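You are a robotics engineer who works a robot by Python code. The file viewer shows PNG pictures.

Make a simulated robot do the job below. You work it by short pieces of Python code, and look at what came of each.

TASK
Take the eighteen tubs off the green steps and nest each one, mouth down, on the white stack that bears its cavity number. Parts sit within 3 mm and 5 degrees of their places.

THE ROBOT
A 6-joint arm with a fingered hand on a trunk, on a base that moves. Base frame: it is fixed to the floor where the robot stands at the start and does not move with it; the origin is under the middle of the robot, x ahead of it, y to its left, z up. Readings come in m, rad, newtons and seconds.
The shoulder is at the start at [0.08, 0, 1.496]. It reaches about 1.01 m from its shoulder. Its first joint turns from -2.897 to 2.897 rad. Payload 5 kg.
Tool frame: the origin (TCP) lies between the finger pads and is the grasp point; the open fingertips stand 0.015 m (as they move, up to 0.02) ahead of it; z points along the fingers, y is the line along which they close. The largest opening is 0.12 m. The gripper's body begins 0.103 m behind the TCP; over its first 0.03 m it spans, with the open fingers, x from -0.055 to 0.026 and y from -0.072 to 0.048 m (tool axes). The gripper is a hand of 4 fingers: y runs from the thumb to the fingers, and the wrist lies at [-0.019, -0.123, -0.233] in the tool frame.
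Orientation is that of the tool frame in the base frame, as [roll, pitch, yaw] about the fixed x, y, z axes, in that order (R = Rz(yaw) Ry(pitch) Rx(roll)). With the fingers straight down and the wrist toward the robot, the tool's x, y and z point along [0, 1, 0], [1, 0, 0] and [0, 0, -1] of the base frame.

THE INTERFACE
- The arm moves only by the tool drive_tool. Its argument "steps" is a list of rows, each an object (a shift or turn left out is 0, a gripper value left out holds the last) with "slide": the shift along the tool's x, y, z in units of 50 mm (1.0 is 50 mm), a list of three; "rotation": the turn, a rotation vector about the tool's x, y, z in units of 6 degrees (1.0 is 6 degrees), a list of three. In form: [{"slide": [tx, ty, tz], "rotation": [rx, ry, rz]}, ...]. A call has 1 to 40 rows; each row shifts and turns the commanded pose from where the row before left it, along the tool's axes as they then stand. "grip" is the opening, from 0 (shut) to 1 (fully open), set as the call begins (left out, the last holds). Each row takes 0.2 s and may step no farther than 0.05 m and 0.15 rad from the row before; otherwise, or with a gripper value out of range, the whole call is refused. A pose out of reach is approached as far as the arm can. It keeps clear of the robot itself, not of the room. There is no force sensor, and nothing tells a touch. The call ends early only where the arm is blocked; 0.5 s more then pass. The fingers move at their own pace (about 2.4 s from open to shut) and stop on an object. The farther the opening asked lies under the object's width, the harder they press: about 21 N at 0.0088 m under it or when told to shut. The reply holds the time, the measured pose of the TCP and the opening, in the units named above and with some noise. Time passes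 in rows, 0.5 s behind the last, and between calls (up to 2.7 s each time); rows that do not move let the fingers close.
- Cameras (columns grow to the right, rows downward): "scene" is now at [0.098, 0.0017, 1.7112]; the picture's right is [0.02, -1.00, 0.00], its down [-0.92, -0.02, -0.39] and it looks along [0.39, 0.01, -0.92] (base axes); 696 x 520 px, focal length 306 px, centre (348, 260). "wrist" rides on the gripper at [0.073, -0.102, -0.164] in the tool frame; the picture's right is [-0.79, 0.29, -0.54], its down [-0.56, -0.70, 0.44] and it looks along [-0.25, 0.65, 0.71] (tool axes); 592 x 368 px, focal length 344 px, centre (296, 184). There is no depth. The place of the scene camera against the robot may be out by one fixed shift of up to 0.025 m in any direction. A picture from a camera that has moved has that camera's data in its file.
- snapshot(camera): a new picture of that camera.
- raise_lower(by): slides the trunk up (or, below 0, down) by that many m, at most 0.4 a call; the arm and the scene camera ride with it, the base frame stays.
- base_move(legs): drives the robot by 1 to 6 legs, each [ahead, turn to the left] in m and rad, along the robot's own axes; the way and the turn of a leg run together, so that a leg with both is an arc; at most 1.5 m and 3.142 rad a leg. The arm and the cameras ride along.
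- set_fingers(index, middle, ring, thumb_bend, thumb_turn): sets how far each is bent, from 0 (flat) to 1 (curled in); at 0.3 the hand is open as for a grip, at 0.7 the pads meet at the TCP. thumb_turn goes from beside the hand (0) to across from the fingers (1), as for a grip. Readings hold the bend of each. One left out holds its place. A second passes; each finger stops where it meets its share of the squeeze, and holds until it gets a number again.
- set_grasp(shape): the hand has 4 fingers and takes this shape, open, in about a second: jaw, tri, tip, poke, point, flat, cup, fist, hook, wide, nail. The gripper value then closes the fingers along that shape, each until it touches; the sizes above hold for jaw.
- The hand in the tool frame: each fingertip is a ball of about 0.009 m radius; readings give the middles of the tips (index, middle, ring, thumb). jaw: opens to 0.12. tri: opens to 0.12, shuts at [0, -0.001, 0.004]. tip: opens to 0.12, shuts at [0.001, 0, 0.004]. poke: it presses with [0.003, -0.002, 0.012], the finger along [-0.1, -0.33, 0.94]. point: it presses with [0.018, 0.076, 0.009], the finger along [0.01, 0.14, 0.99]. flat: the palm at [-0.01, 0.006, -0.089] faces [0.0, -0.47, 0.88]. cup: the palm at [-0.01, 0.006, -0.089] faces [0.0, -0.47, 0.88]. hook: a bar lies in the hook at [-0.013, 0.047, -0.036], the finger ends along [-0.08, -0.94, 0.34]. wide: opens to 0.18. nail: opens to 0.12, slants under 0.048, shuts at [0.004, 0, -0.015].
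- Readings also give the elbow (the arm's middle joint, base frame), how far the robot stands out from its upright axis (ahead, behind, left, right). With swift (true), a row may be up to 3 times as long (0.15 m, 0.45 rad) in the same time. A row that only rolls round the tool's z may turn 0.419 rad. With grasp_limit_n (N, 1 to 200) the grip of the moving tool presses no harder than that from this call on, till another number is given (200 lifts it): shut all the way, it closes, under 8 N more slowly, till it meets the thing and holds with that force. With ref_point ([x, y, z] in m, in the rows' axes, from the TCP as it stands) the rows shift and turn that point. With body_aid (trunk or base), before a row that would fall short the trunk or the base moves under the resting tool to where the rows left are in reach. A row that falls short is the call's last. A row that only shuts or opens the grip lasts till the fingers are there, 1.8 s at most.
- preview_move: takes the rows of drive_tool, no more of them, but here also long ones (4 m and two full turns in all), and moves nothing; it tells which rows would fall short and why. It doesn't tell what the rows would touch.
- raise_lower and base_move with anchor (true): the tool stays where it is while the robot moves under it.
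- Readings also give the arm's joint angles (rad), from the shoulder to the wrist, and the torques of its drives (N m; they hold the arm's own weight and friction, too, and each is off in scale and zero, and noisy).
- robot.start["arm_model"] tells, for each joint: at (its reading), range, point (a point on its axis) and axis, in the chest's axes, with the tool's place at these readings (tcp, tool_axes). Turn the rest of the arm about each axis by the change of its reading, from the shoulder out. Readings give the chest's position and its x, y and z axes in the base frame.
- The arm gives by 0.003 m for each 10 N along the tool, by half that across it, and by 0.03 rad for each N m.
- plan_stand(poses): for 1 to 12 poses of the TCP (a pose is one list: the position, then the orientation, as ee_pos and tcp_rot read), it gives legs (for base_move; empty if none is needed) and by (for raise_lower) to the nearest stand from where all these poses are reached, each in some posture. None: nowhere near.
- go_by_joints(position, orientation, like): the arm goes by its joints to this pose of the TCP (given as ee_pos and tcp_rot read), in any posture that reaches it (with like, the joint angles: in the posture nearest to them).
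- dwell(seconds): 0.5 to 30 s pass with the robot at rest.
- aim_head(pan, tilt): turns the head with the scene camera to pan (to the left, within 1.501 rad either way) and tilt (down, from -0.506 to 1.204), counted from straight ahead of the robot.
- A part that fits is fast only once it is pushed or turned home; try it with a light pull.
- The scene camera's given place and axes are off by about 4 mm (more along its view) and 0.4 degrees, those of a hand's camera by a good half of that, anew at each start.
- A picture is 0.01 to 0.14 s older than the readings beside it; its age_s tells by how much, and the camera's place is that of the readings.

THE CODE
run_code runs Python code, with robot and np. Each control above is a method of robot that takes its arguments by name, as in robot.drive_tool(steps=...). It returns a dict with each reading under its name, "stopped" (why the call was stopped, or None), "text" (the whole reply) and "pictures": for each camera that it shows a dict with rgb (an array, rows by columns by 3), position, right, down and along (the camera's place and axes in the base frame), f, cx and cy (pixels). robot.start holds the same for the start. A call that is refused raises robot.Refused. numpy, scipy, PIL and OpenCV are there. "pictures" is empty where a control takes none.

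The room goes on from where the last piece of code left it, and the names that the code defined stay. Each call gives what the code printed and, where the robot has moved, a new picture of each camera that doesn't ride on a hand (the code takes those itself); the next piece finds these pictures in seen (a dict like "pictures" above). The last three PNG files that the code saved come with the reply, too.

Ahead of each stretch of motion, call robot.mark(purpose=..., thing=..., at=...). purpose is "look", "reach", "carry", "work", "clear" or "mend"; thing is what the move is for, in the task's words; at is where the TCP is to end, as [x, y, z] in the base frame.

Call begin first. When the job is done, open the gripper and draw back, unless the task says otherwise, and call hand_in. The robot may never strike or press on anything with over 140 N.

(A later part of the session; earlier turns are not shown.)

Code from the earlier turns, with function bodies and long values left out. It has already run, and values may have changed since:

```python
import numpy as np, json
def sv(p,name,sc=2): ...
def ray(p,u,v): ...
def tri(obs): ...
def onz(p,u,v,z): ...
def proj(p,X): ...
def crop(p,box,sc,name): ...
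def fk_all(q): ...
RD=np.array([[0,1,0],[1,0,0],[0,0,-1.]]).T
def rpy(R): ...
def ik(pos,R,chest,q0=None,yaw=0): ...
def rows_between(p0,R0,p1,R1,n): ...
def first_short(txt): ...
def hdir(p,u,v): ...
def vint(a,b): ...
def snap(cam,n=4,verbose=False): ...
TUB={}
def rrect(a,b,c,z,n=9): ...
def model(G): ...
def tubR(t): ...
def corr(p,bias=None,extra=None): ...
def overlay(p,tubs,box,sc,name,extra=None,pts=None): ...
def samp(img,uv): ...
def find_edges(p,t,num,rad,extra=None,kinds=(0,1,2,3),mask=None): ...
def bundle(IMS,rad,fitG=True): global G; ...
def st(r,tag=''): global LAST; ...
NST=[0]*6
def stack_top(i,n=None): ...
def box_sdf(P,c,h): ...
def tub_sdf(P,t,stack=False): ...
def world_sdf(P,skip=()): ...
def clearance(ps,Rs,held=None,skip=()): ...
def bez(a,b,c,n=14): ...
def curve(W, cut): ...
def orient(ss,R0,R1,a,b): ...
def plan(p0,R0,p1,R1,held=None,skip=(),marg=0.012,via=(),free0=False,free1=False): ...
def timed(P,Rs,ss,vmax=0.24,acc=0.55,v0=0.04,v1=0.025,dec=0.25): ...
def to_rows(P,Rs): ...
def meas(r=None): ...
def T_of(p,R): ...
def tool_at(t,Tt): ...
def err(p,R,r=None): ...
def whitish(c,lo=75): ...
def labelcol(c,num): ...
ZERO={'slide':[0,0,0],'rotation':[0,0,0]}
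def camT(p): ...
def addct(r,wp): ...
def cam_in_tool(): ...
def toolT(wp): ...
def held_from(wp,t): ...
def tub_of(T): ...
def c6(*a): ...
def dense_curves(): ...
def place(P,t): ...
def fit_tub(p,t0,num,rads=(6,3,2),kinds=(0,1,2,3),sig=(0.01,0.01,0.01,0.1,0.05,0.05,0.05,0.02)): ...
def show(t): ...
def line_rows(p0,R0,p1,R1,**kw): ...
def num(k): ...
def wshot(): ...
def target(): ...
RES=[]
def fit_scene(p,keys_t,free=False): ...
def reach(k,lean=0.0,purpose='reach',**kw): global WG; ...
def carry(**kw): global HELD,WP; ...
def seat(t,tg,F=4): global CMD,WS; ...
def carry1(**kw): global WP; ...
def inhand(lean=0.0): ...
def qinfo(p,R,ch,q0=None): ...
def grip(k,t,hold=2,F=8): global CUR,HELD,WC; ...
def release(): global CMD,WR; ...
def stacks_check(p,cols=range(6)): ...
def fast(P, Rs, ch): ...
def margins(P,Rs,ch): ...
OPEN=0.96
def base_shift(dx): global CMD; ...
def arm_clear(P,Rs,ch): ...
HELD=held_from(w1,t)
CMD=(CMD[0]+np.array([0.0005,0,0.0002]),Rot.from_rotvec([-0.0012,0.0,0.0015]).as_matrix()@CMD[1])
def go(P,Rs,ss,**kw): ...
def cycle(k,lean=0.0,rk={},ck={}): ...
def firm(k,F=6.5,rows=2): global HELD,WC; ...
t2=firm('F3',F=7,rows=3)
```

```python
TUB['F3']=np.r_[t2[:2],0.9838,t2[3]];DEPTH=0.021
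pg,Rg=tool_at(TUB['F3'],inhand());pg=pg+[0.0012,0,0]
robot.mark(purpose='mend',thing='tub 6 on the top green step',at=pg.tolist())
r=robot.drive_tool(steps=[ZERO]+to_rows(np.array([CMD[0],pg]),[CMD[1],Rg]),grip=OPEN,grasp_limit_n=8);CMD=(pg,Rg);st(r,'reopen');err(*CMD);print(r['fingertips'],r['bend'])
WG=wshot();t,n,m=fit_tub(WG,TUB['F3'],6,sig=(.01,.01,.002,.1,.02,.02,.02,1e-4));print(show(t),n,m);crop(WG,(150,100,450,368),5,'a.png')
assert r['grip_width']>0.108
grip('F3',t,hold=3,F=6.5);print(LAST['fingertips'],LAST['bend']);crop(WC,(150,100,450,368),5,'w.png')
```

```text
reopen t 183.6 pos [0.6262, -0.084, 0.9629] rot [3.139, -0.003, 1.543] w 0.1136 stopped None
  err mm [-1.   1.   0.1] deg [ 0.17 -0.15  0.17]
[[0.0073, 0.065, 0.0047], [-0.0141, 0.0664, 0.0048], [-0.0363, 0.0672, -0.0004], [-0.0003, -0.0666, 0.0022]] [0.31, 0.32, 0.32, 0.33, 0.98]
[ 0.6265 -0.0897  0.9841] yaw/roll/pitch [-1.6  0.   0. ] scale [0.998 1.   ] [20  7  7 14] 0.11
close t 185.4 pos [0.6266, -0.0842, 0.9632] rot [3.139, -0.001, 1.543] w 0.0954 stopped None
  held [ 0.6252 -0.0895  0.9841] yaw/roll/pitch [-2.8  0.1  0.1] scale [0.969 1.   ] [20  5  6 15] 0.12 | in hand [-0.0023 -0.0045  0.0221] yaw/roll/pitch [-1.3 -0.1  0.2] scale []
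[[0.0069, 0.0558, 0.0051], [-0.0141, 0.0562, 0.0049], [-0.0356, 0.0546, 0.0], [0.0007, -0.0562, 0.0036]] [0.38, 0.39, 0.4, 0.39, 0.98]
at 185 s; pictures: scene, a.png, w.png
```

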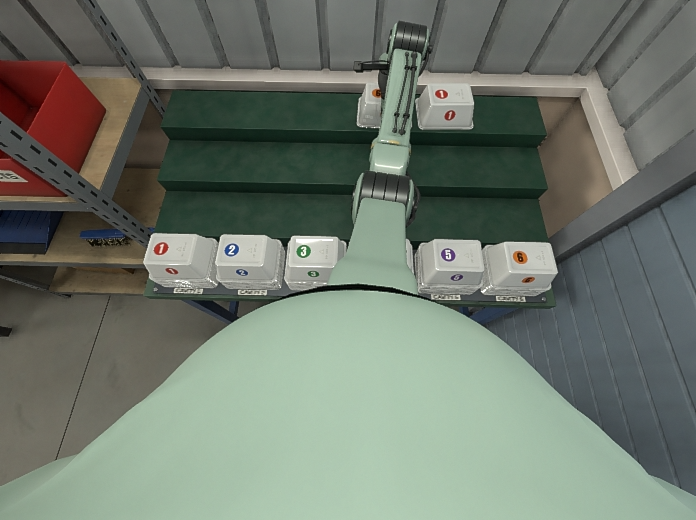

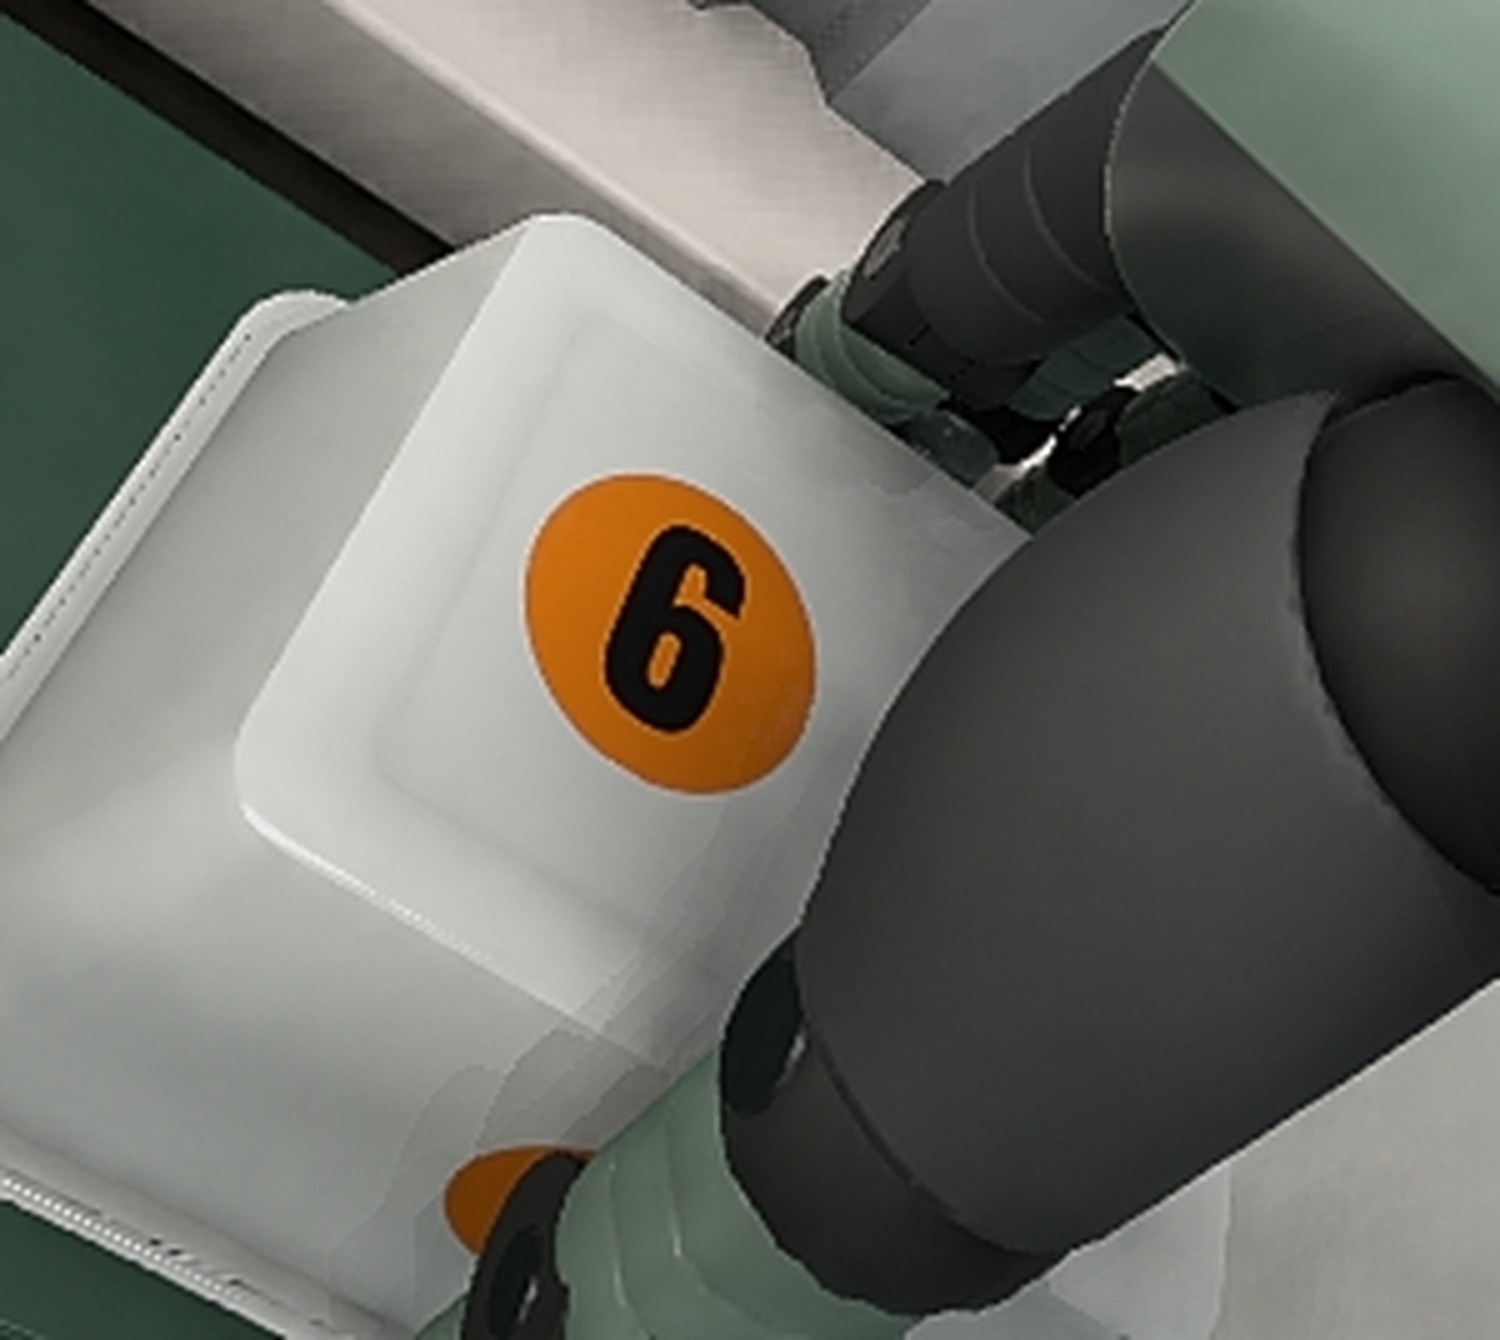

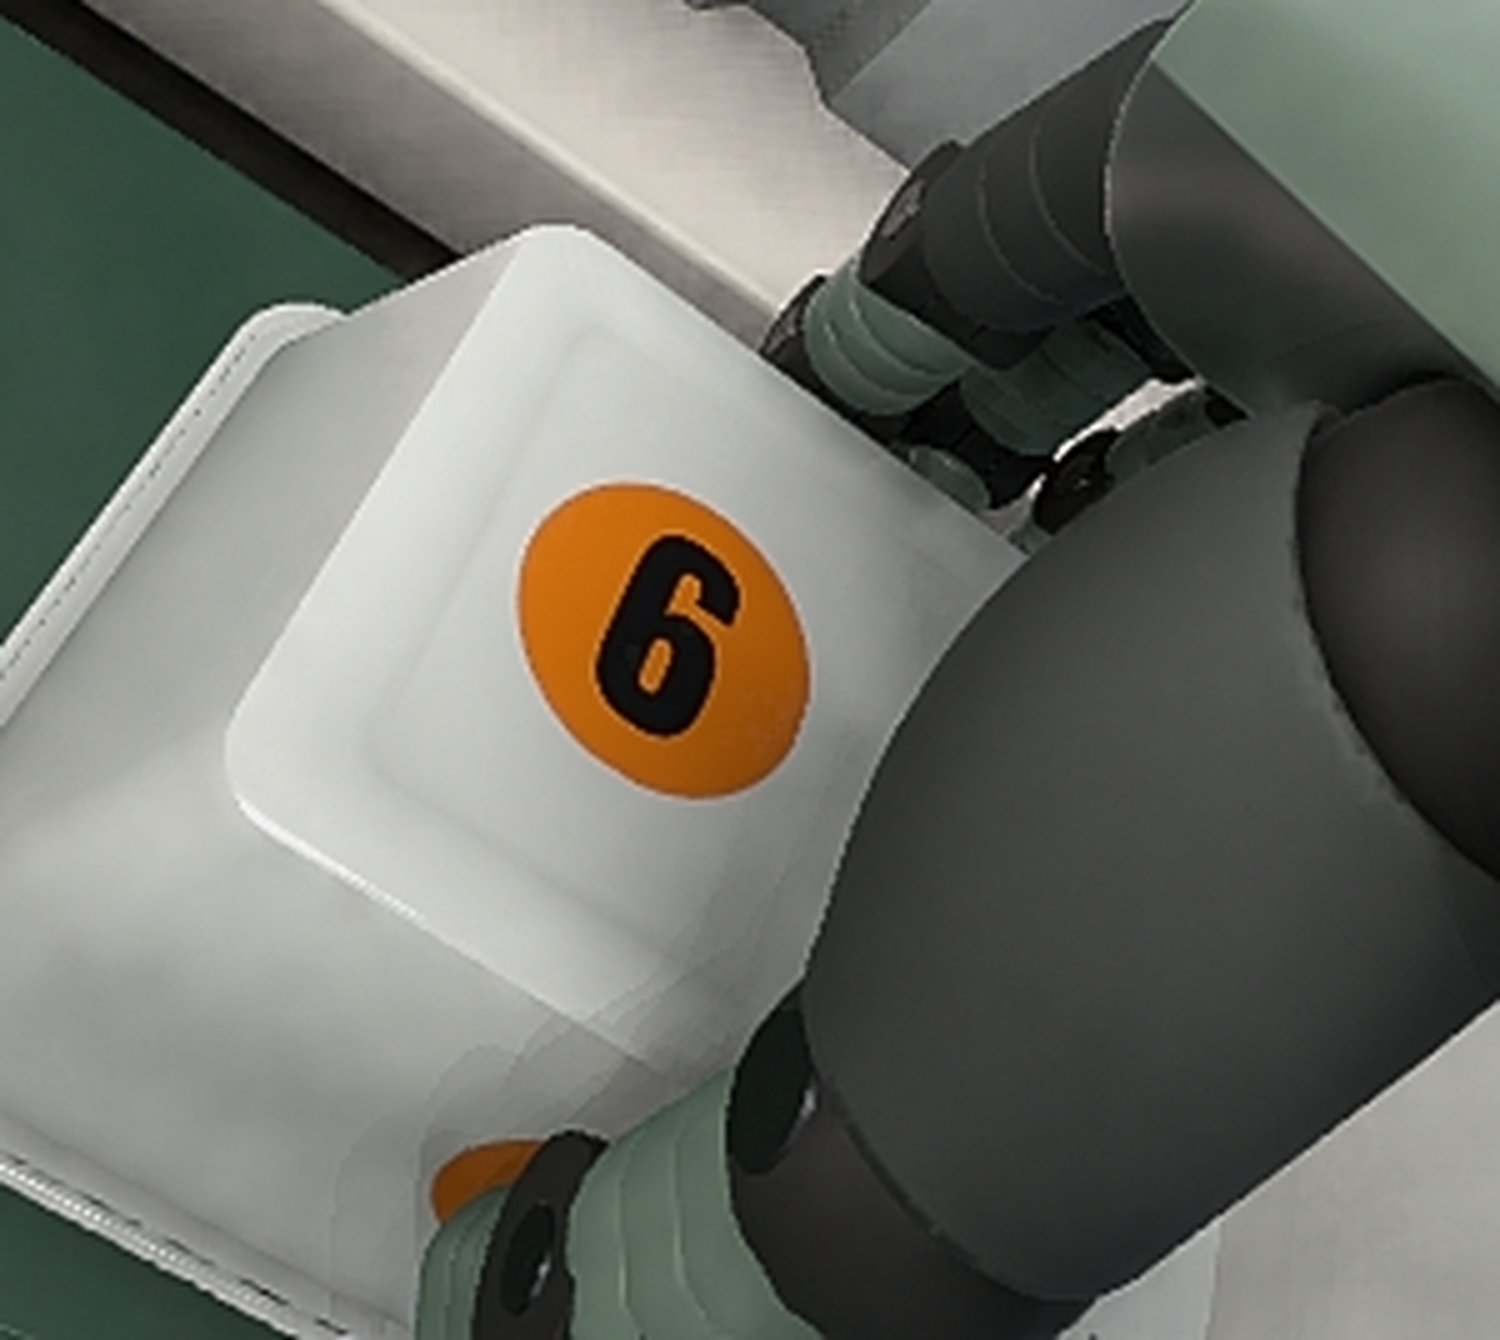

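```python
carry1();release();print()
cycle('F4',-10)
overlay(WR,[RES[-1][3]],(0,0,592,368),2,'w.png')
```

```text
margins [ 9.1  3.6  2.5 11.5] elbow 0.175
carry F3 (19 rows) t 189.7 pos [0.1816, -0.4405, 0.878] rot [3.133, 0.001, 1.591] w 0.0945 stopped None
  err mm [ 0.7 -0.3 -1.8] deg [-0.17 -0.3  -0.13]
   torques [-0.1, 19.3, -1.1, 9.04, 1.13, 0.67, -0.01]
  in nest [ 0.1791 -0.4448  0.9012] yaw/roll/pitch [-0.2 -0.2 -0.1] scale [0.973 1.   ] off target [ 0.5  0.  -0.7] [20  5  7 10] 0.11 | in hand [-0.0026 -0.0047  0.0217] yaw/roll/pitch [-1.4 -0.2  0.3] scale []
open t 191.4 pos [0.1816, -0.4406, 0.8778] rot [3.137, 0.001, 1.589] w 0.113 stopped None
  seated [ 0.1793 -0.4456  0.897 ] yaw/roll/pitch [-0.2 -0.1 -0.1] scale [0.997 1.   ] off nest [ 0.7 -0.8  0.1] [20  7  9 10] 0.13

   margins [10.5  1.3  3.7 11.5] elbow 0.188
reach F4 (16 rows) t 194.9 pos [0.6287, -0.255, 0.9604] rot [3.138, 0.174, 1.607] w 0.1155 stopped None
  err mm [-0.   1.2 -0.7] deg [ 0.04 -0.2   0.09]
  seen [ 0.627  -0.2649  0.9851] yaw/roll/pitch [ 1.8 -0.2 -0.1] scale [] off map [-0.5 -0.6  1.5] [16  2  7 14] 0.08
close t 196.8 pos [0.6284, -0.2552, 0.9606] rot [3.138, 0.175, 1.607] w 0.0975 stopped None
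  held [ 0.6248 -0.2648  0.9851] yaw/roll/pitch [ 1.7 -0.2 -0.1] scale [0.969 1.   ] [18  0  6 14] 0.12 | in hand [-0.0043 -0.0136  0.0222] yaw/roll/pitch [-0.1  9.9  0.3] scale []
  err mm [-0.3  1.  -0.5] deg [-0.02 -0.2   0.09]
   margins [ 7.   1.3  1.6 12.3] elbow 0.155
carry F4 (24 rows) t 202.1 pos [0.1825, 0.4625, 0.8773] rot [3.134, 0.174, 1.576] w 0.097 stopped None
  err mm [-0.5 -0.1 -0.4] deg [-0.08 -0.2   0.21]
   torques [-0.87, 20.69, -1.89, 10.61, -0.87, 0.65, -0.1]
  in nest [0.1787 0.4538 0.9001] yaw/roll/pitch [0.3 0.1 0.5] scale [0.989 1.   ] off target [ 0.1  0.8 -1.8] [20  0  6 10] 0.11 | in hand [-0.0036 -0.0132  0.0211] yaw/roll/pitch [-0.1 10.1  0.8] scale []
open t 203.4 pos [0.1826, 0.4623, 0.8764] rot [3.134, 0.173, 1.576] w 0.1139 stopped None
  seated [0.1787 0.4534 0.897 ] yaw/roll/pitch [0.2 0.  0.1] scale [1.003 1.   ] off nest [0.1 0.4 0.1] [20  5  7  4] 0.1
at 203 s; pictures: scene, w.png
```

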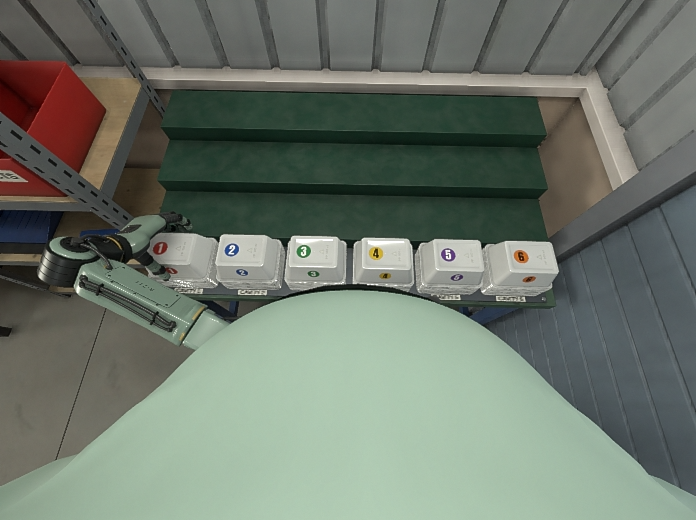

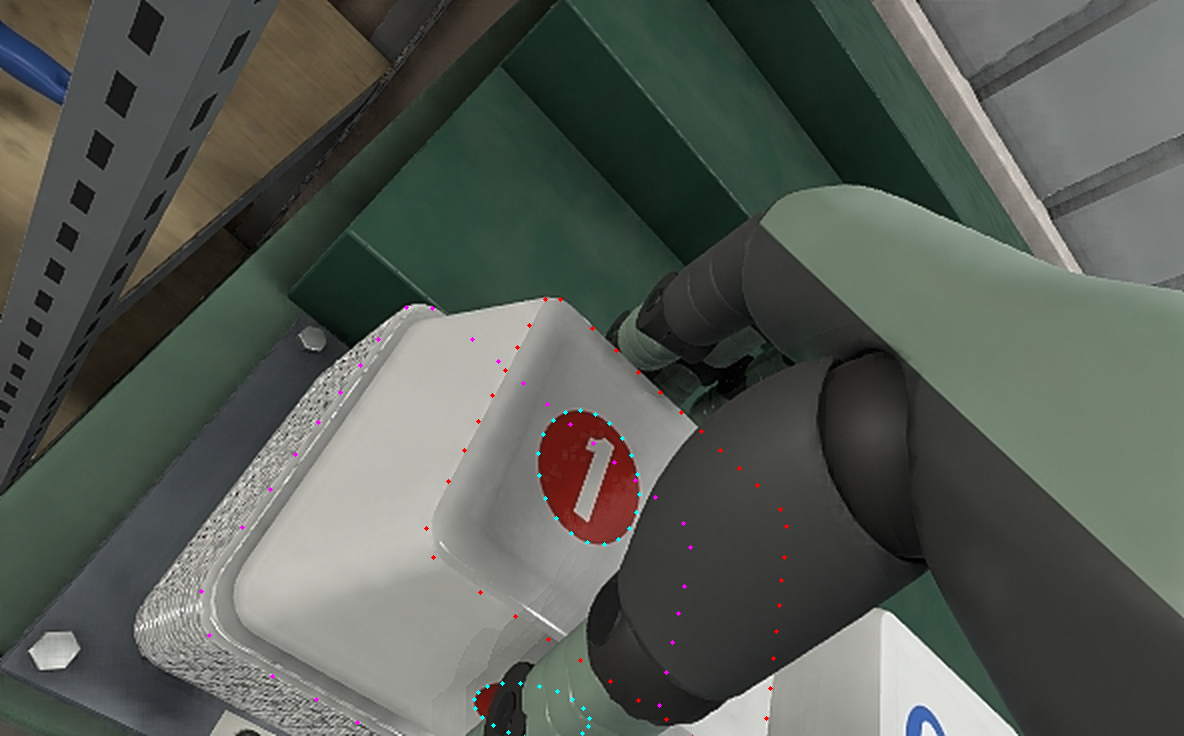

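```python
p1=np.array([0.235,0.45,1.03]);P,ss=curve([CMD[0],CMD[0]+[0,0,0.08],p1],[(0.04,0.05)]);Rs=orient(ss,CMD[1],RD,0.05,0)
print(clearance(P,Rs).round(3)[::4])
robot.mark(purpose='clear',thing='the finished stacks',at=p1.tolist())
r,n=go(P,Rs,ss,grip=1.0);st(r,'draw back')
Sf=snap('scene',5);stacks_check(Sf);print(NST)
for k,c,n_,t in RES: print(k,'-> stack',c+1,'layer',n_,show(t))
crop(Sf,(130,215,570,315),4,'a.png');sv(snap('wrist',2),'w.png')
```

```text
[0.004 0.008 0.012 0.024 0.038 0.052 0.066 0.081 0.094 0.108 0.12 ]
   margins [ 9.3 10.4  1.4 12.3] elbow 0.366
draw back t 205.1 pos [0.2356, 0.4498, 1.0283] rot [-3.141, -0.001, 1.574] w 0.1132 stopped None
stack 1 3 [0.1781 0.4521 0.8969] yaw/roll/pitch [ 0.4 -0.   0. ] scale [0.987 1.   ] [-0.5 -0.9 -0. ] [ 3  0 12  0] 0.09
stack 2 3 [0.1776 0.2733 0.8969] yaw/roll/pitch [-0.2 -0.   0. ] scale [0.991 1.   ] [-1.  -0.5 -0. ] [19 14 18  0] 0.09
stack 3 3 [0.1786 0.094  0.8969] yaw/roll/pitch [-0.  0.  0.] scale [0.994 1.   ] [ 0.  -0.4 -0. ] [18 14 13  0] 0.1
stack 4 3 [ 0.1779 -0.0856  0.8969] yaw/roll/pitch [ 0.2  0.  -0. ] scale [0.995 1.   ] [-0.7 -0.4 -0. ] [20 17 13  0] 0.11
stack 5 3 [ 0.1783 -0.2649  0.8969] yaw/roll/pitch [-0.2  0.   0. ] scale [0.995 1.   ] [-0.3  0.1 -0. ] [17 14 13  0] 0.09
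stack 6 3 [ 0.1783 -0.4448  0.8969] yaw/roll/pitch [-0.2 -0.   0. ] scale [0.996 1.   ] [-0.3 -0.  -0. ] [20 20 21  0] 0.1
[3, 3, 3, 3, 3, 3]
N3 -> stack 2 layer 1 [0.1791 0.2746 0.8889] yaw/roll/pitch [0.2 0.4 0.1] scale [1. 1.]
N1 -> stack 1 layer 1 [0.1785 0.4535 0.8893] yaw/roll/pitch [0.1 0.1 0.2] scale [0.999 1.   ]
M0 -> stack 3 layer 1 [0.1785 0.0951 0.889 ] yaw/roll/pitch [0.1 0.2 0.1] scale [0.993 1.   ]
N2 -> stack 6 layer 1 [ 0.1787 -0.4444  0.8886] yaw/roll/pitch [-0.  -0.   0.1] scale [0.996 1.   ]
N5 -> stack 5 layer 1 [ 0.1791 -0.266   0.888 ] yaw/roll/pitch [0.1 0.1 0.1] scale [1.001 1.   ]
N4 -> stack 3 layer 2 [0.1778 0.0941 0.8936] yaw/roll/pitch [ 0.1 -0.1  0.1] scale [0.988 1.   ]
M2 -> stack 1 layer 2 [0.1782 0.4519 0.8921] yaw/roll/pitch [ 0.1 -0.1  0.1] scale [0.995 1.   ]
M1 -> stack 6 layer 2 [ 0.1792 -0.4451  0.8926] yaw/roll/pitch [ 0.  -0.   0.2] scale [1.001 1.   ]
M5 -> stack 4 layer 2 [ 0.1793 -0.0849  0.8927] yaw/roll/pitch [ 0.3 -0.   0.1] scale [1.003 1.   ]
M3 -> stack 5 layer 2 [ 0.1782 -0.2654  0.8931] yaw/roll/pitch [0.1 0.  0. ] scale [1.002 1.   ]
M4 -> stack 2 layer 2 [0.178  0.2738 0.8915] yaw/roll/pitch [0.1 0.  0.1] scale [1.001 1.   ]
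F0 -> stack 5 layer 3 [ 0.1797 -0.2662  0.8971] yaw/roll/pitch [-0.2  0.   0. ] scale [1. 1.]
F5 -> stack 3 layer 3 [0.1778 0.0953 0.8976] yaw/roll/pitch [ 0.1 -0.1  0.1] scale [1.003 1.   ]
F2 -> stack 2 layer 3 [0.1793 0.2754 0.8965] yaw/roll/pitch [ 0.1  0.1 -0.1] scale [0.997 1.   ]
F1 -> stack 4 layer 3 [ 0.1774 -0.0858  0.8958] yaw/roll/pitch [-0.1  0.1 -0. ] scale [0.998 1.   ]
F3 -> stack 6 layer 3 [ 0.1793 -0.4456  0.897 ] yaw/roll/pitch [-0.2 -0.1 -0.1] scale [0.997 1.   ]
F4 -> stack 1 layer 3 [0.1787 0.4534 0.897 ] yaw/roll/pitch [0.2 0.  0.1] scale [1.003 1.   ]
at 208 s; pictures: scene, a.png, w.png
```

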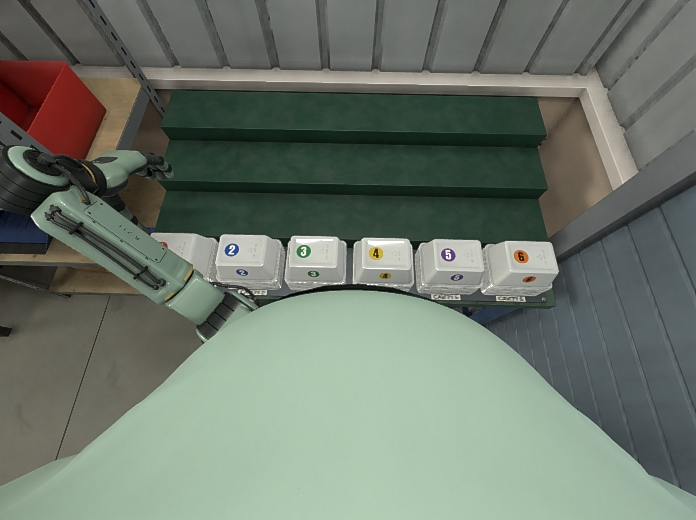

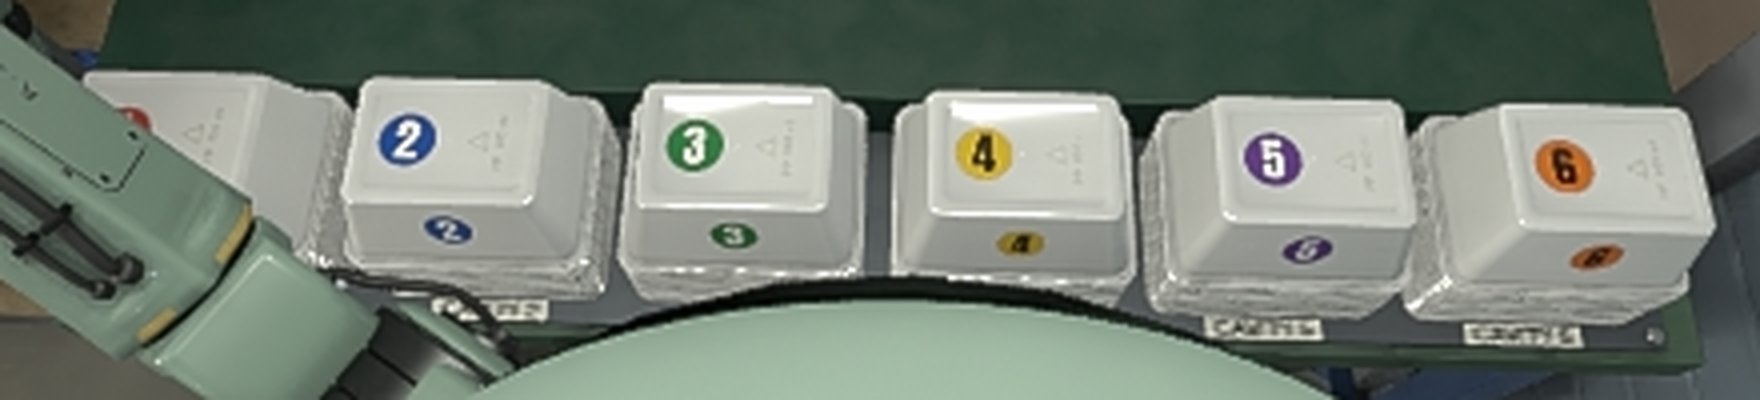

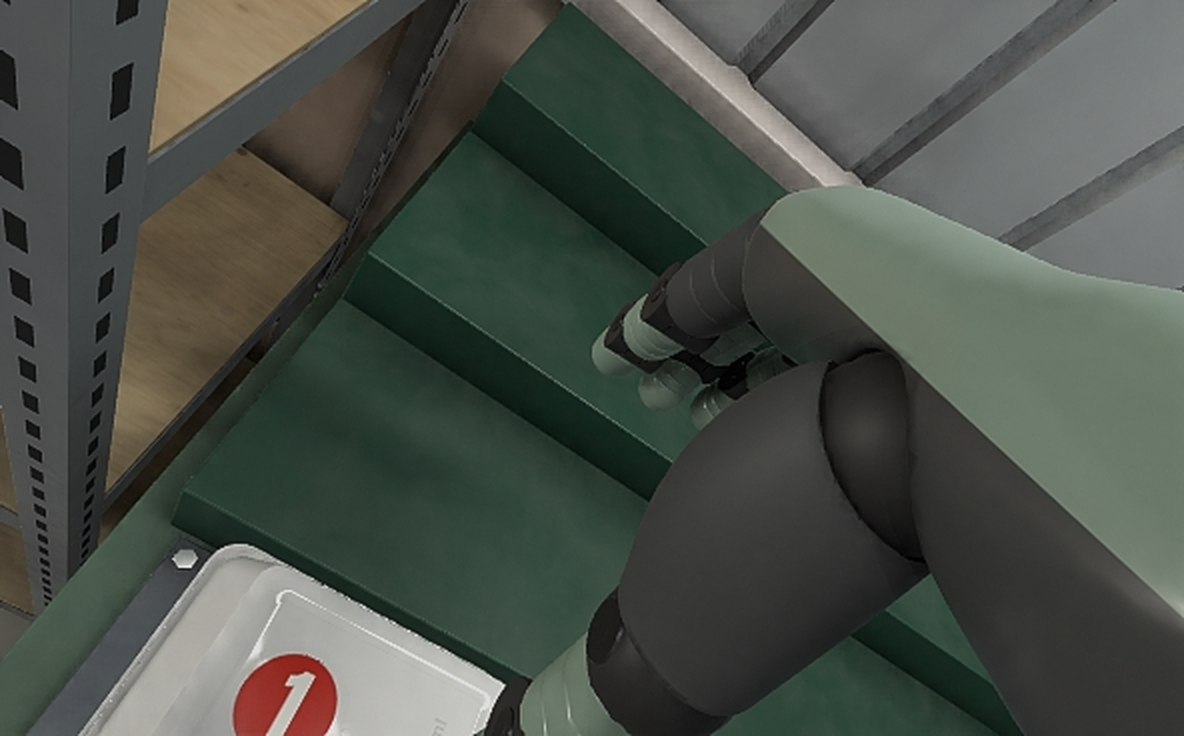

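Request:
hand_in()

```text
Handed in.
```

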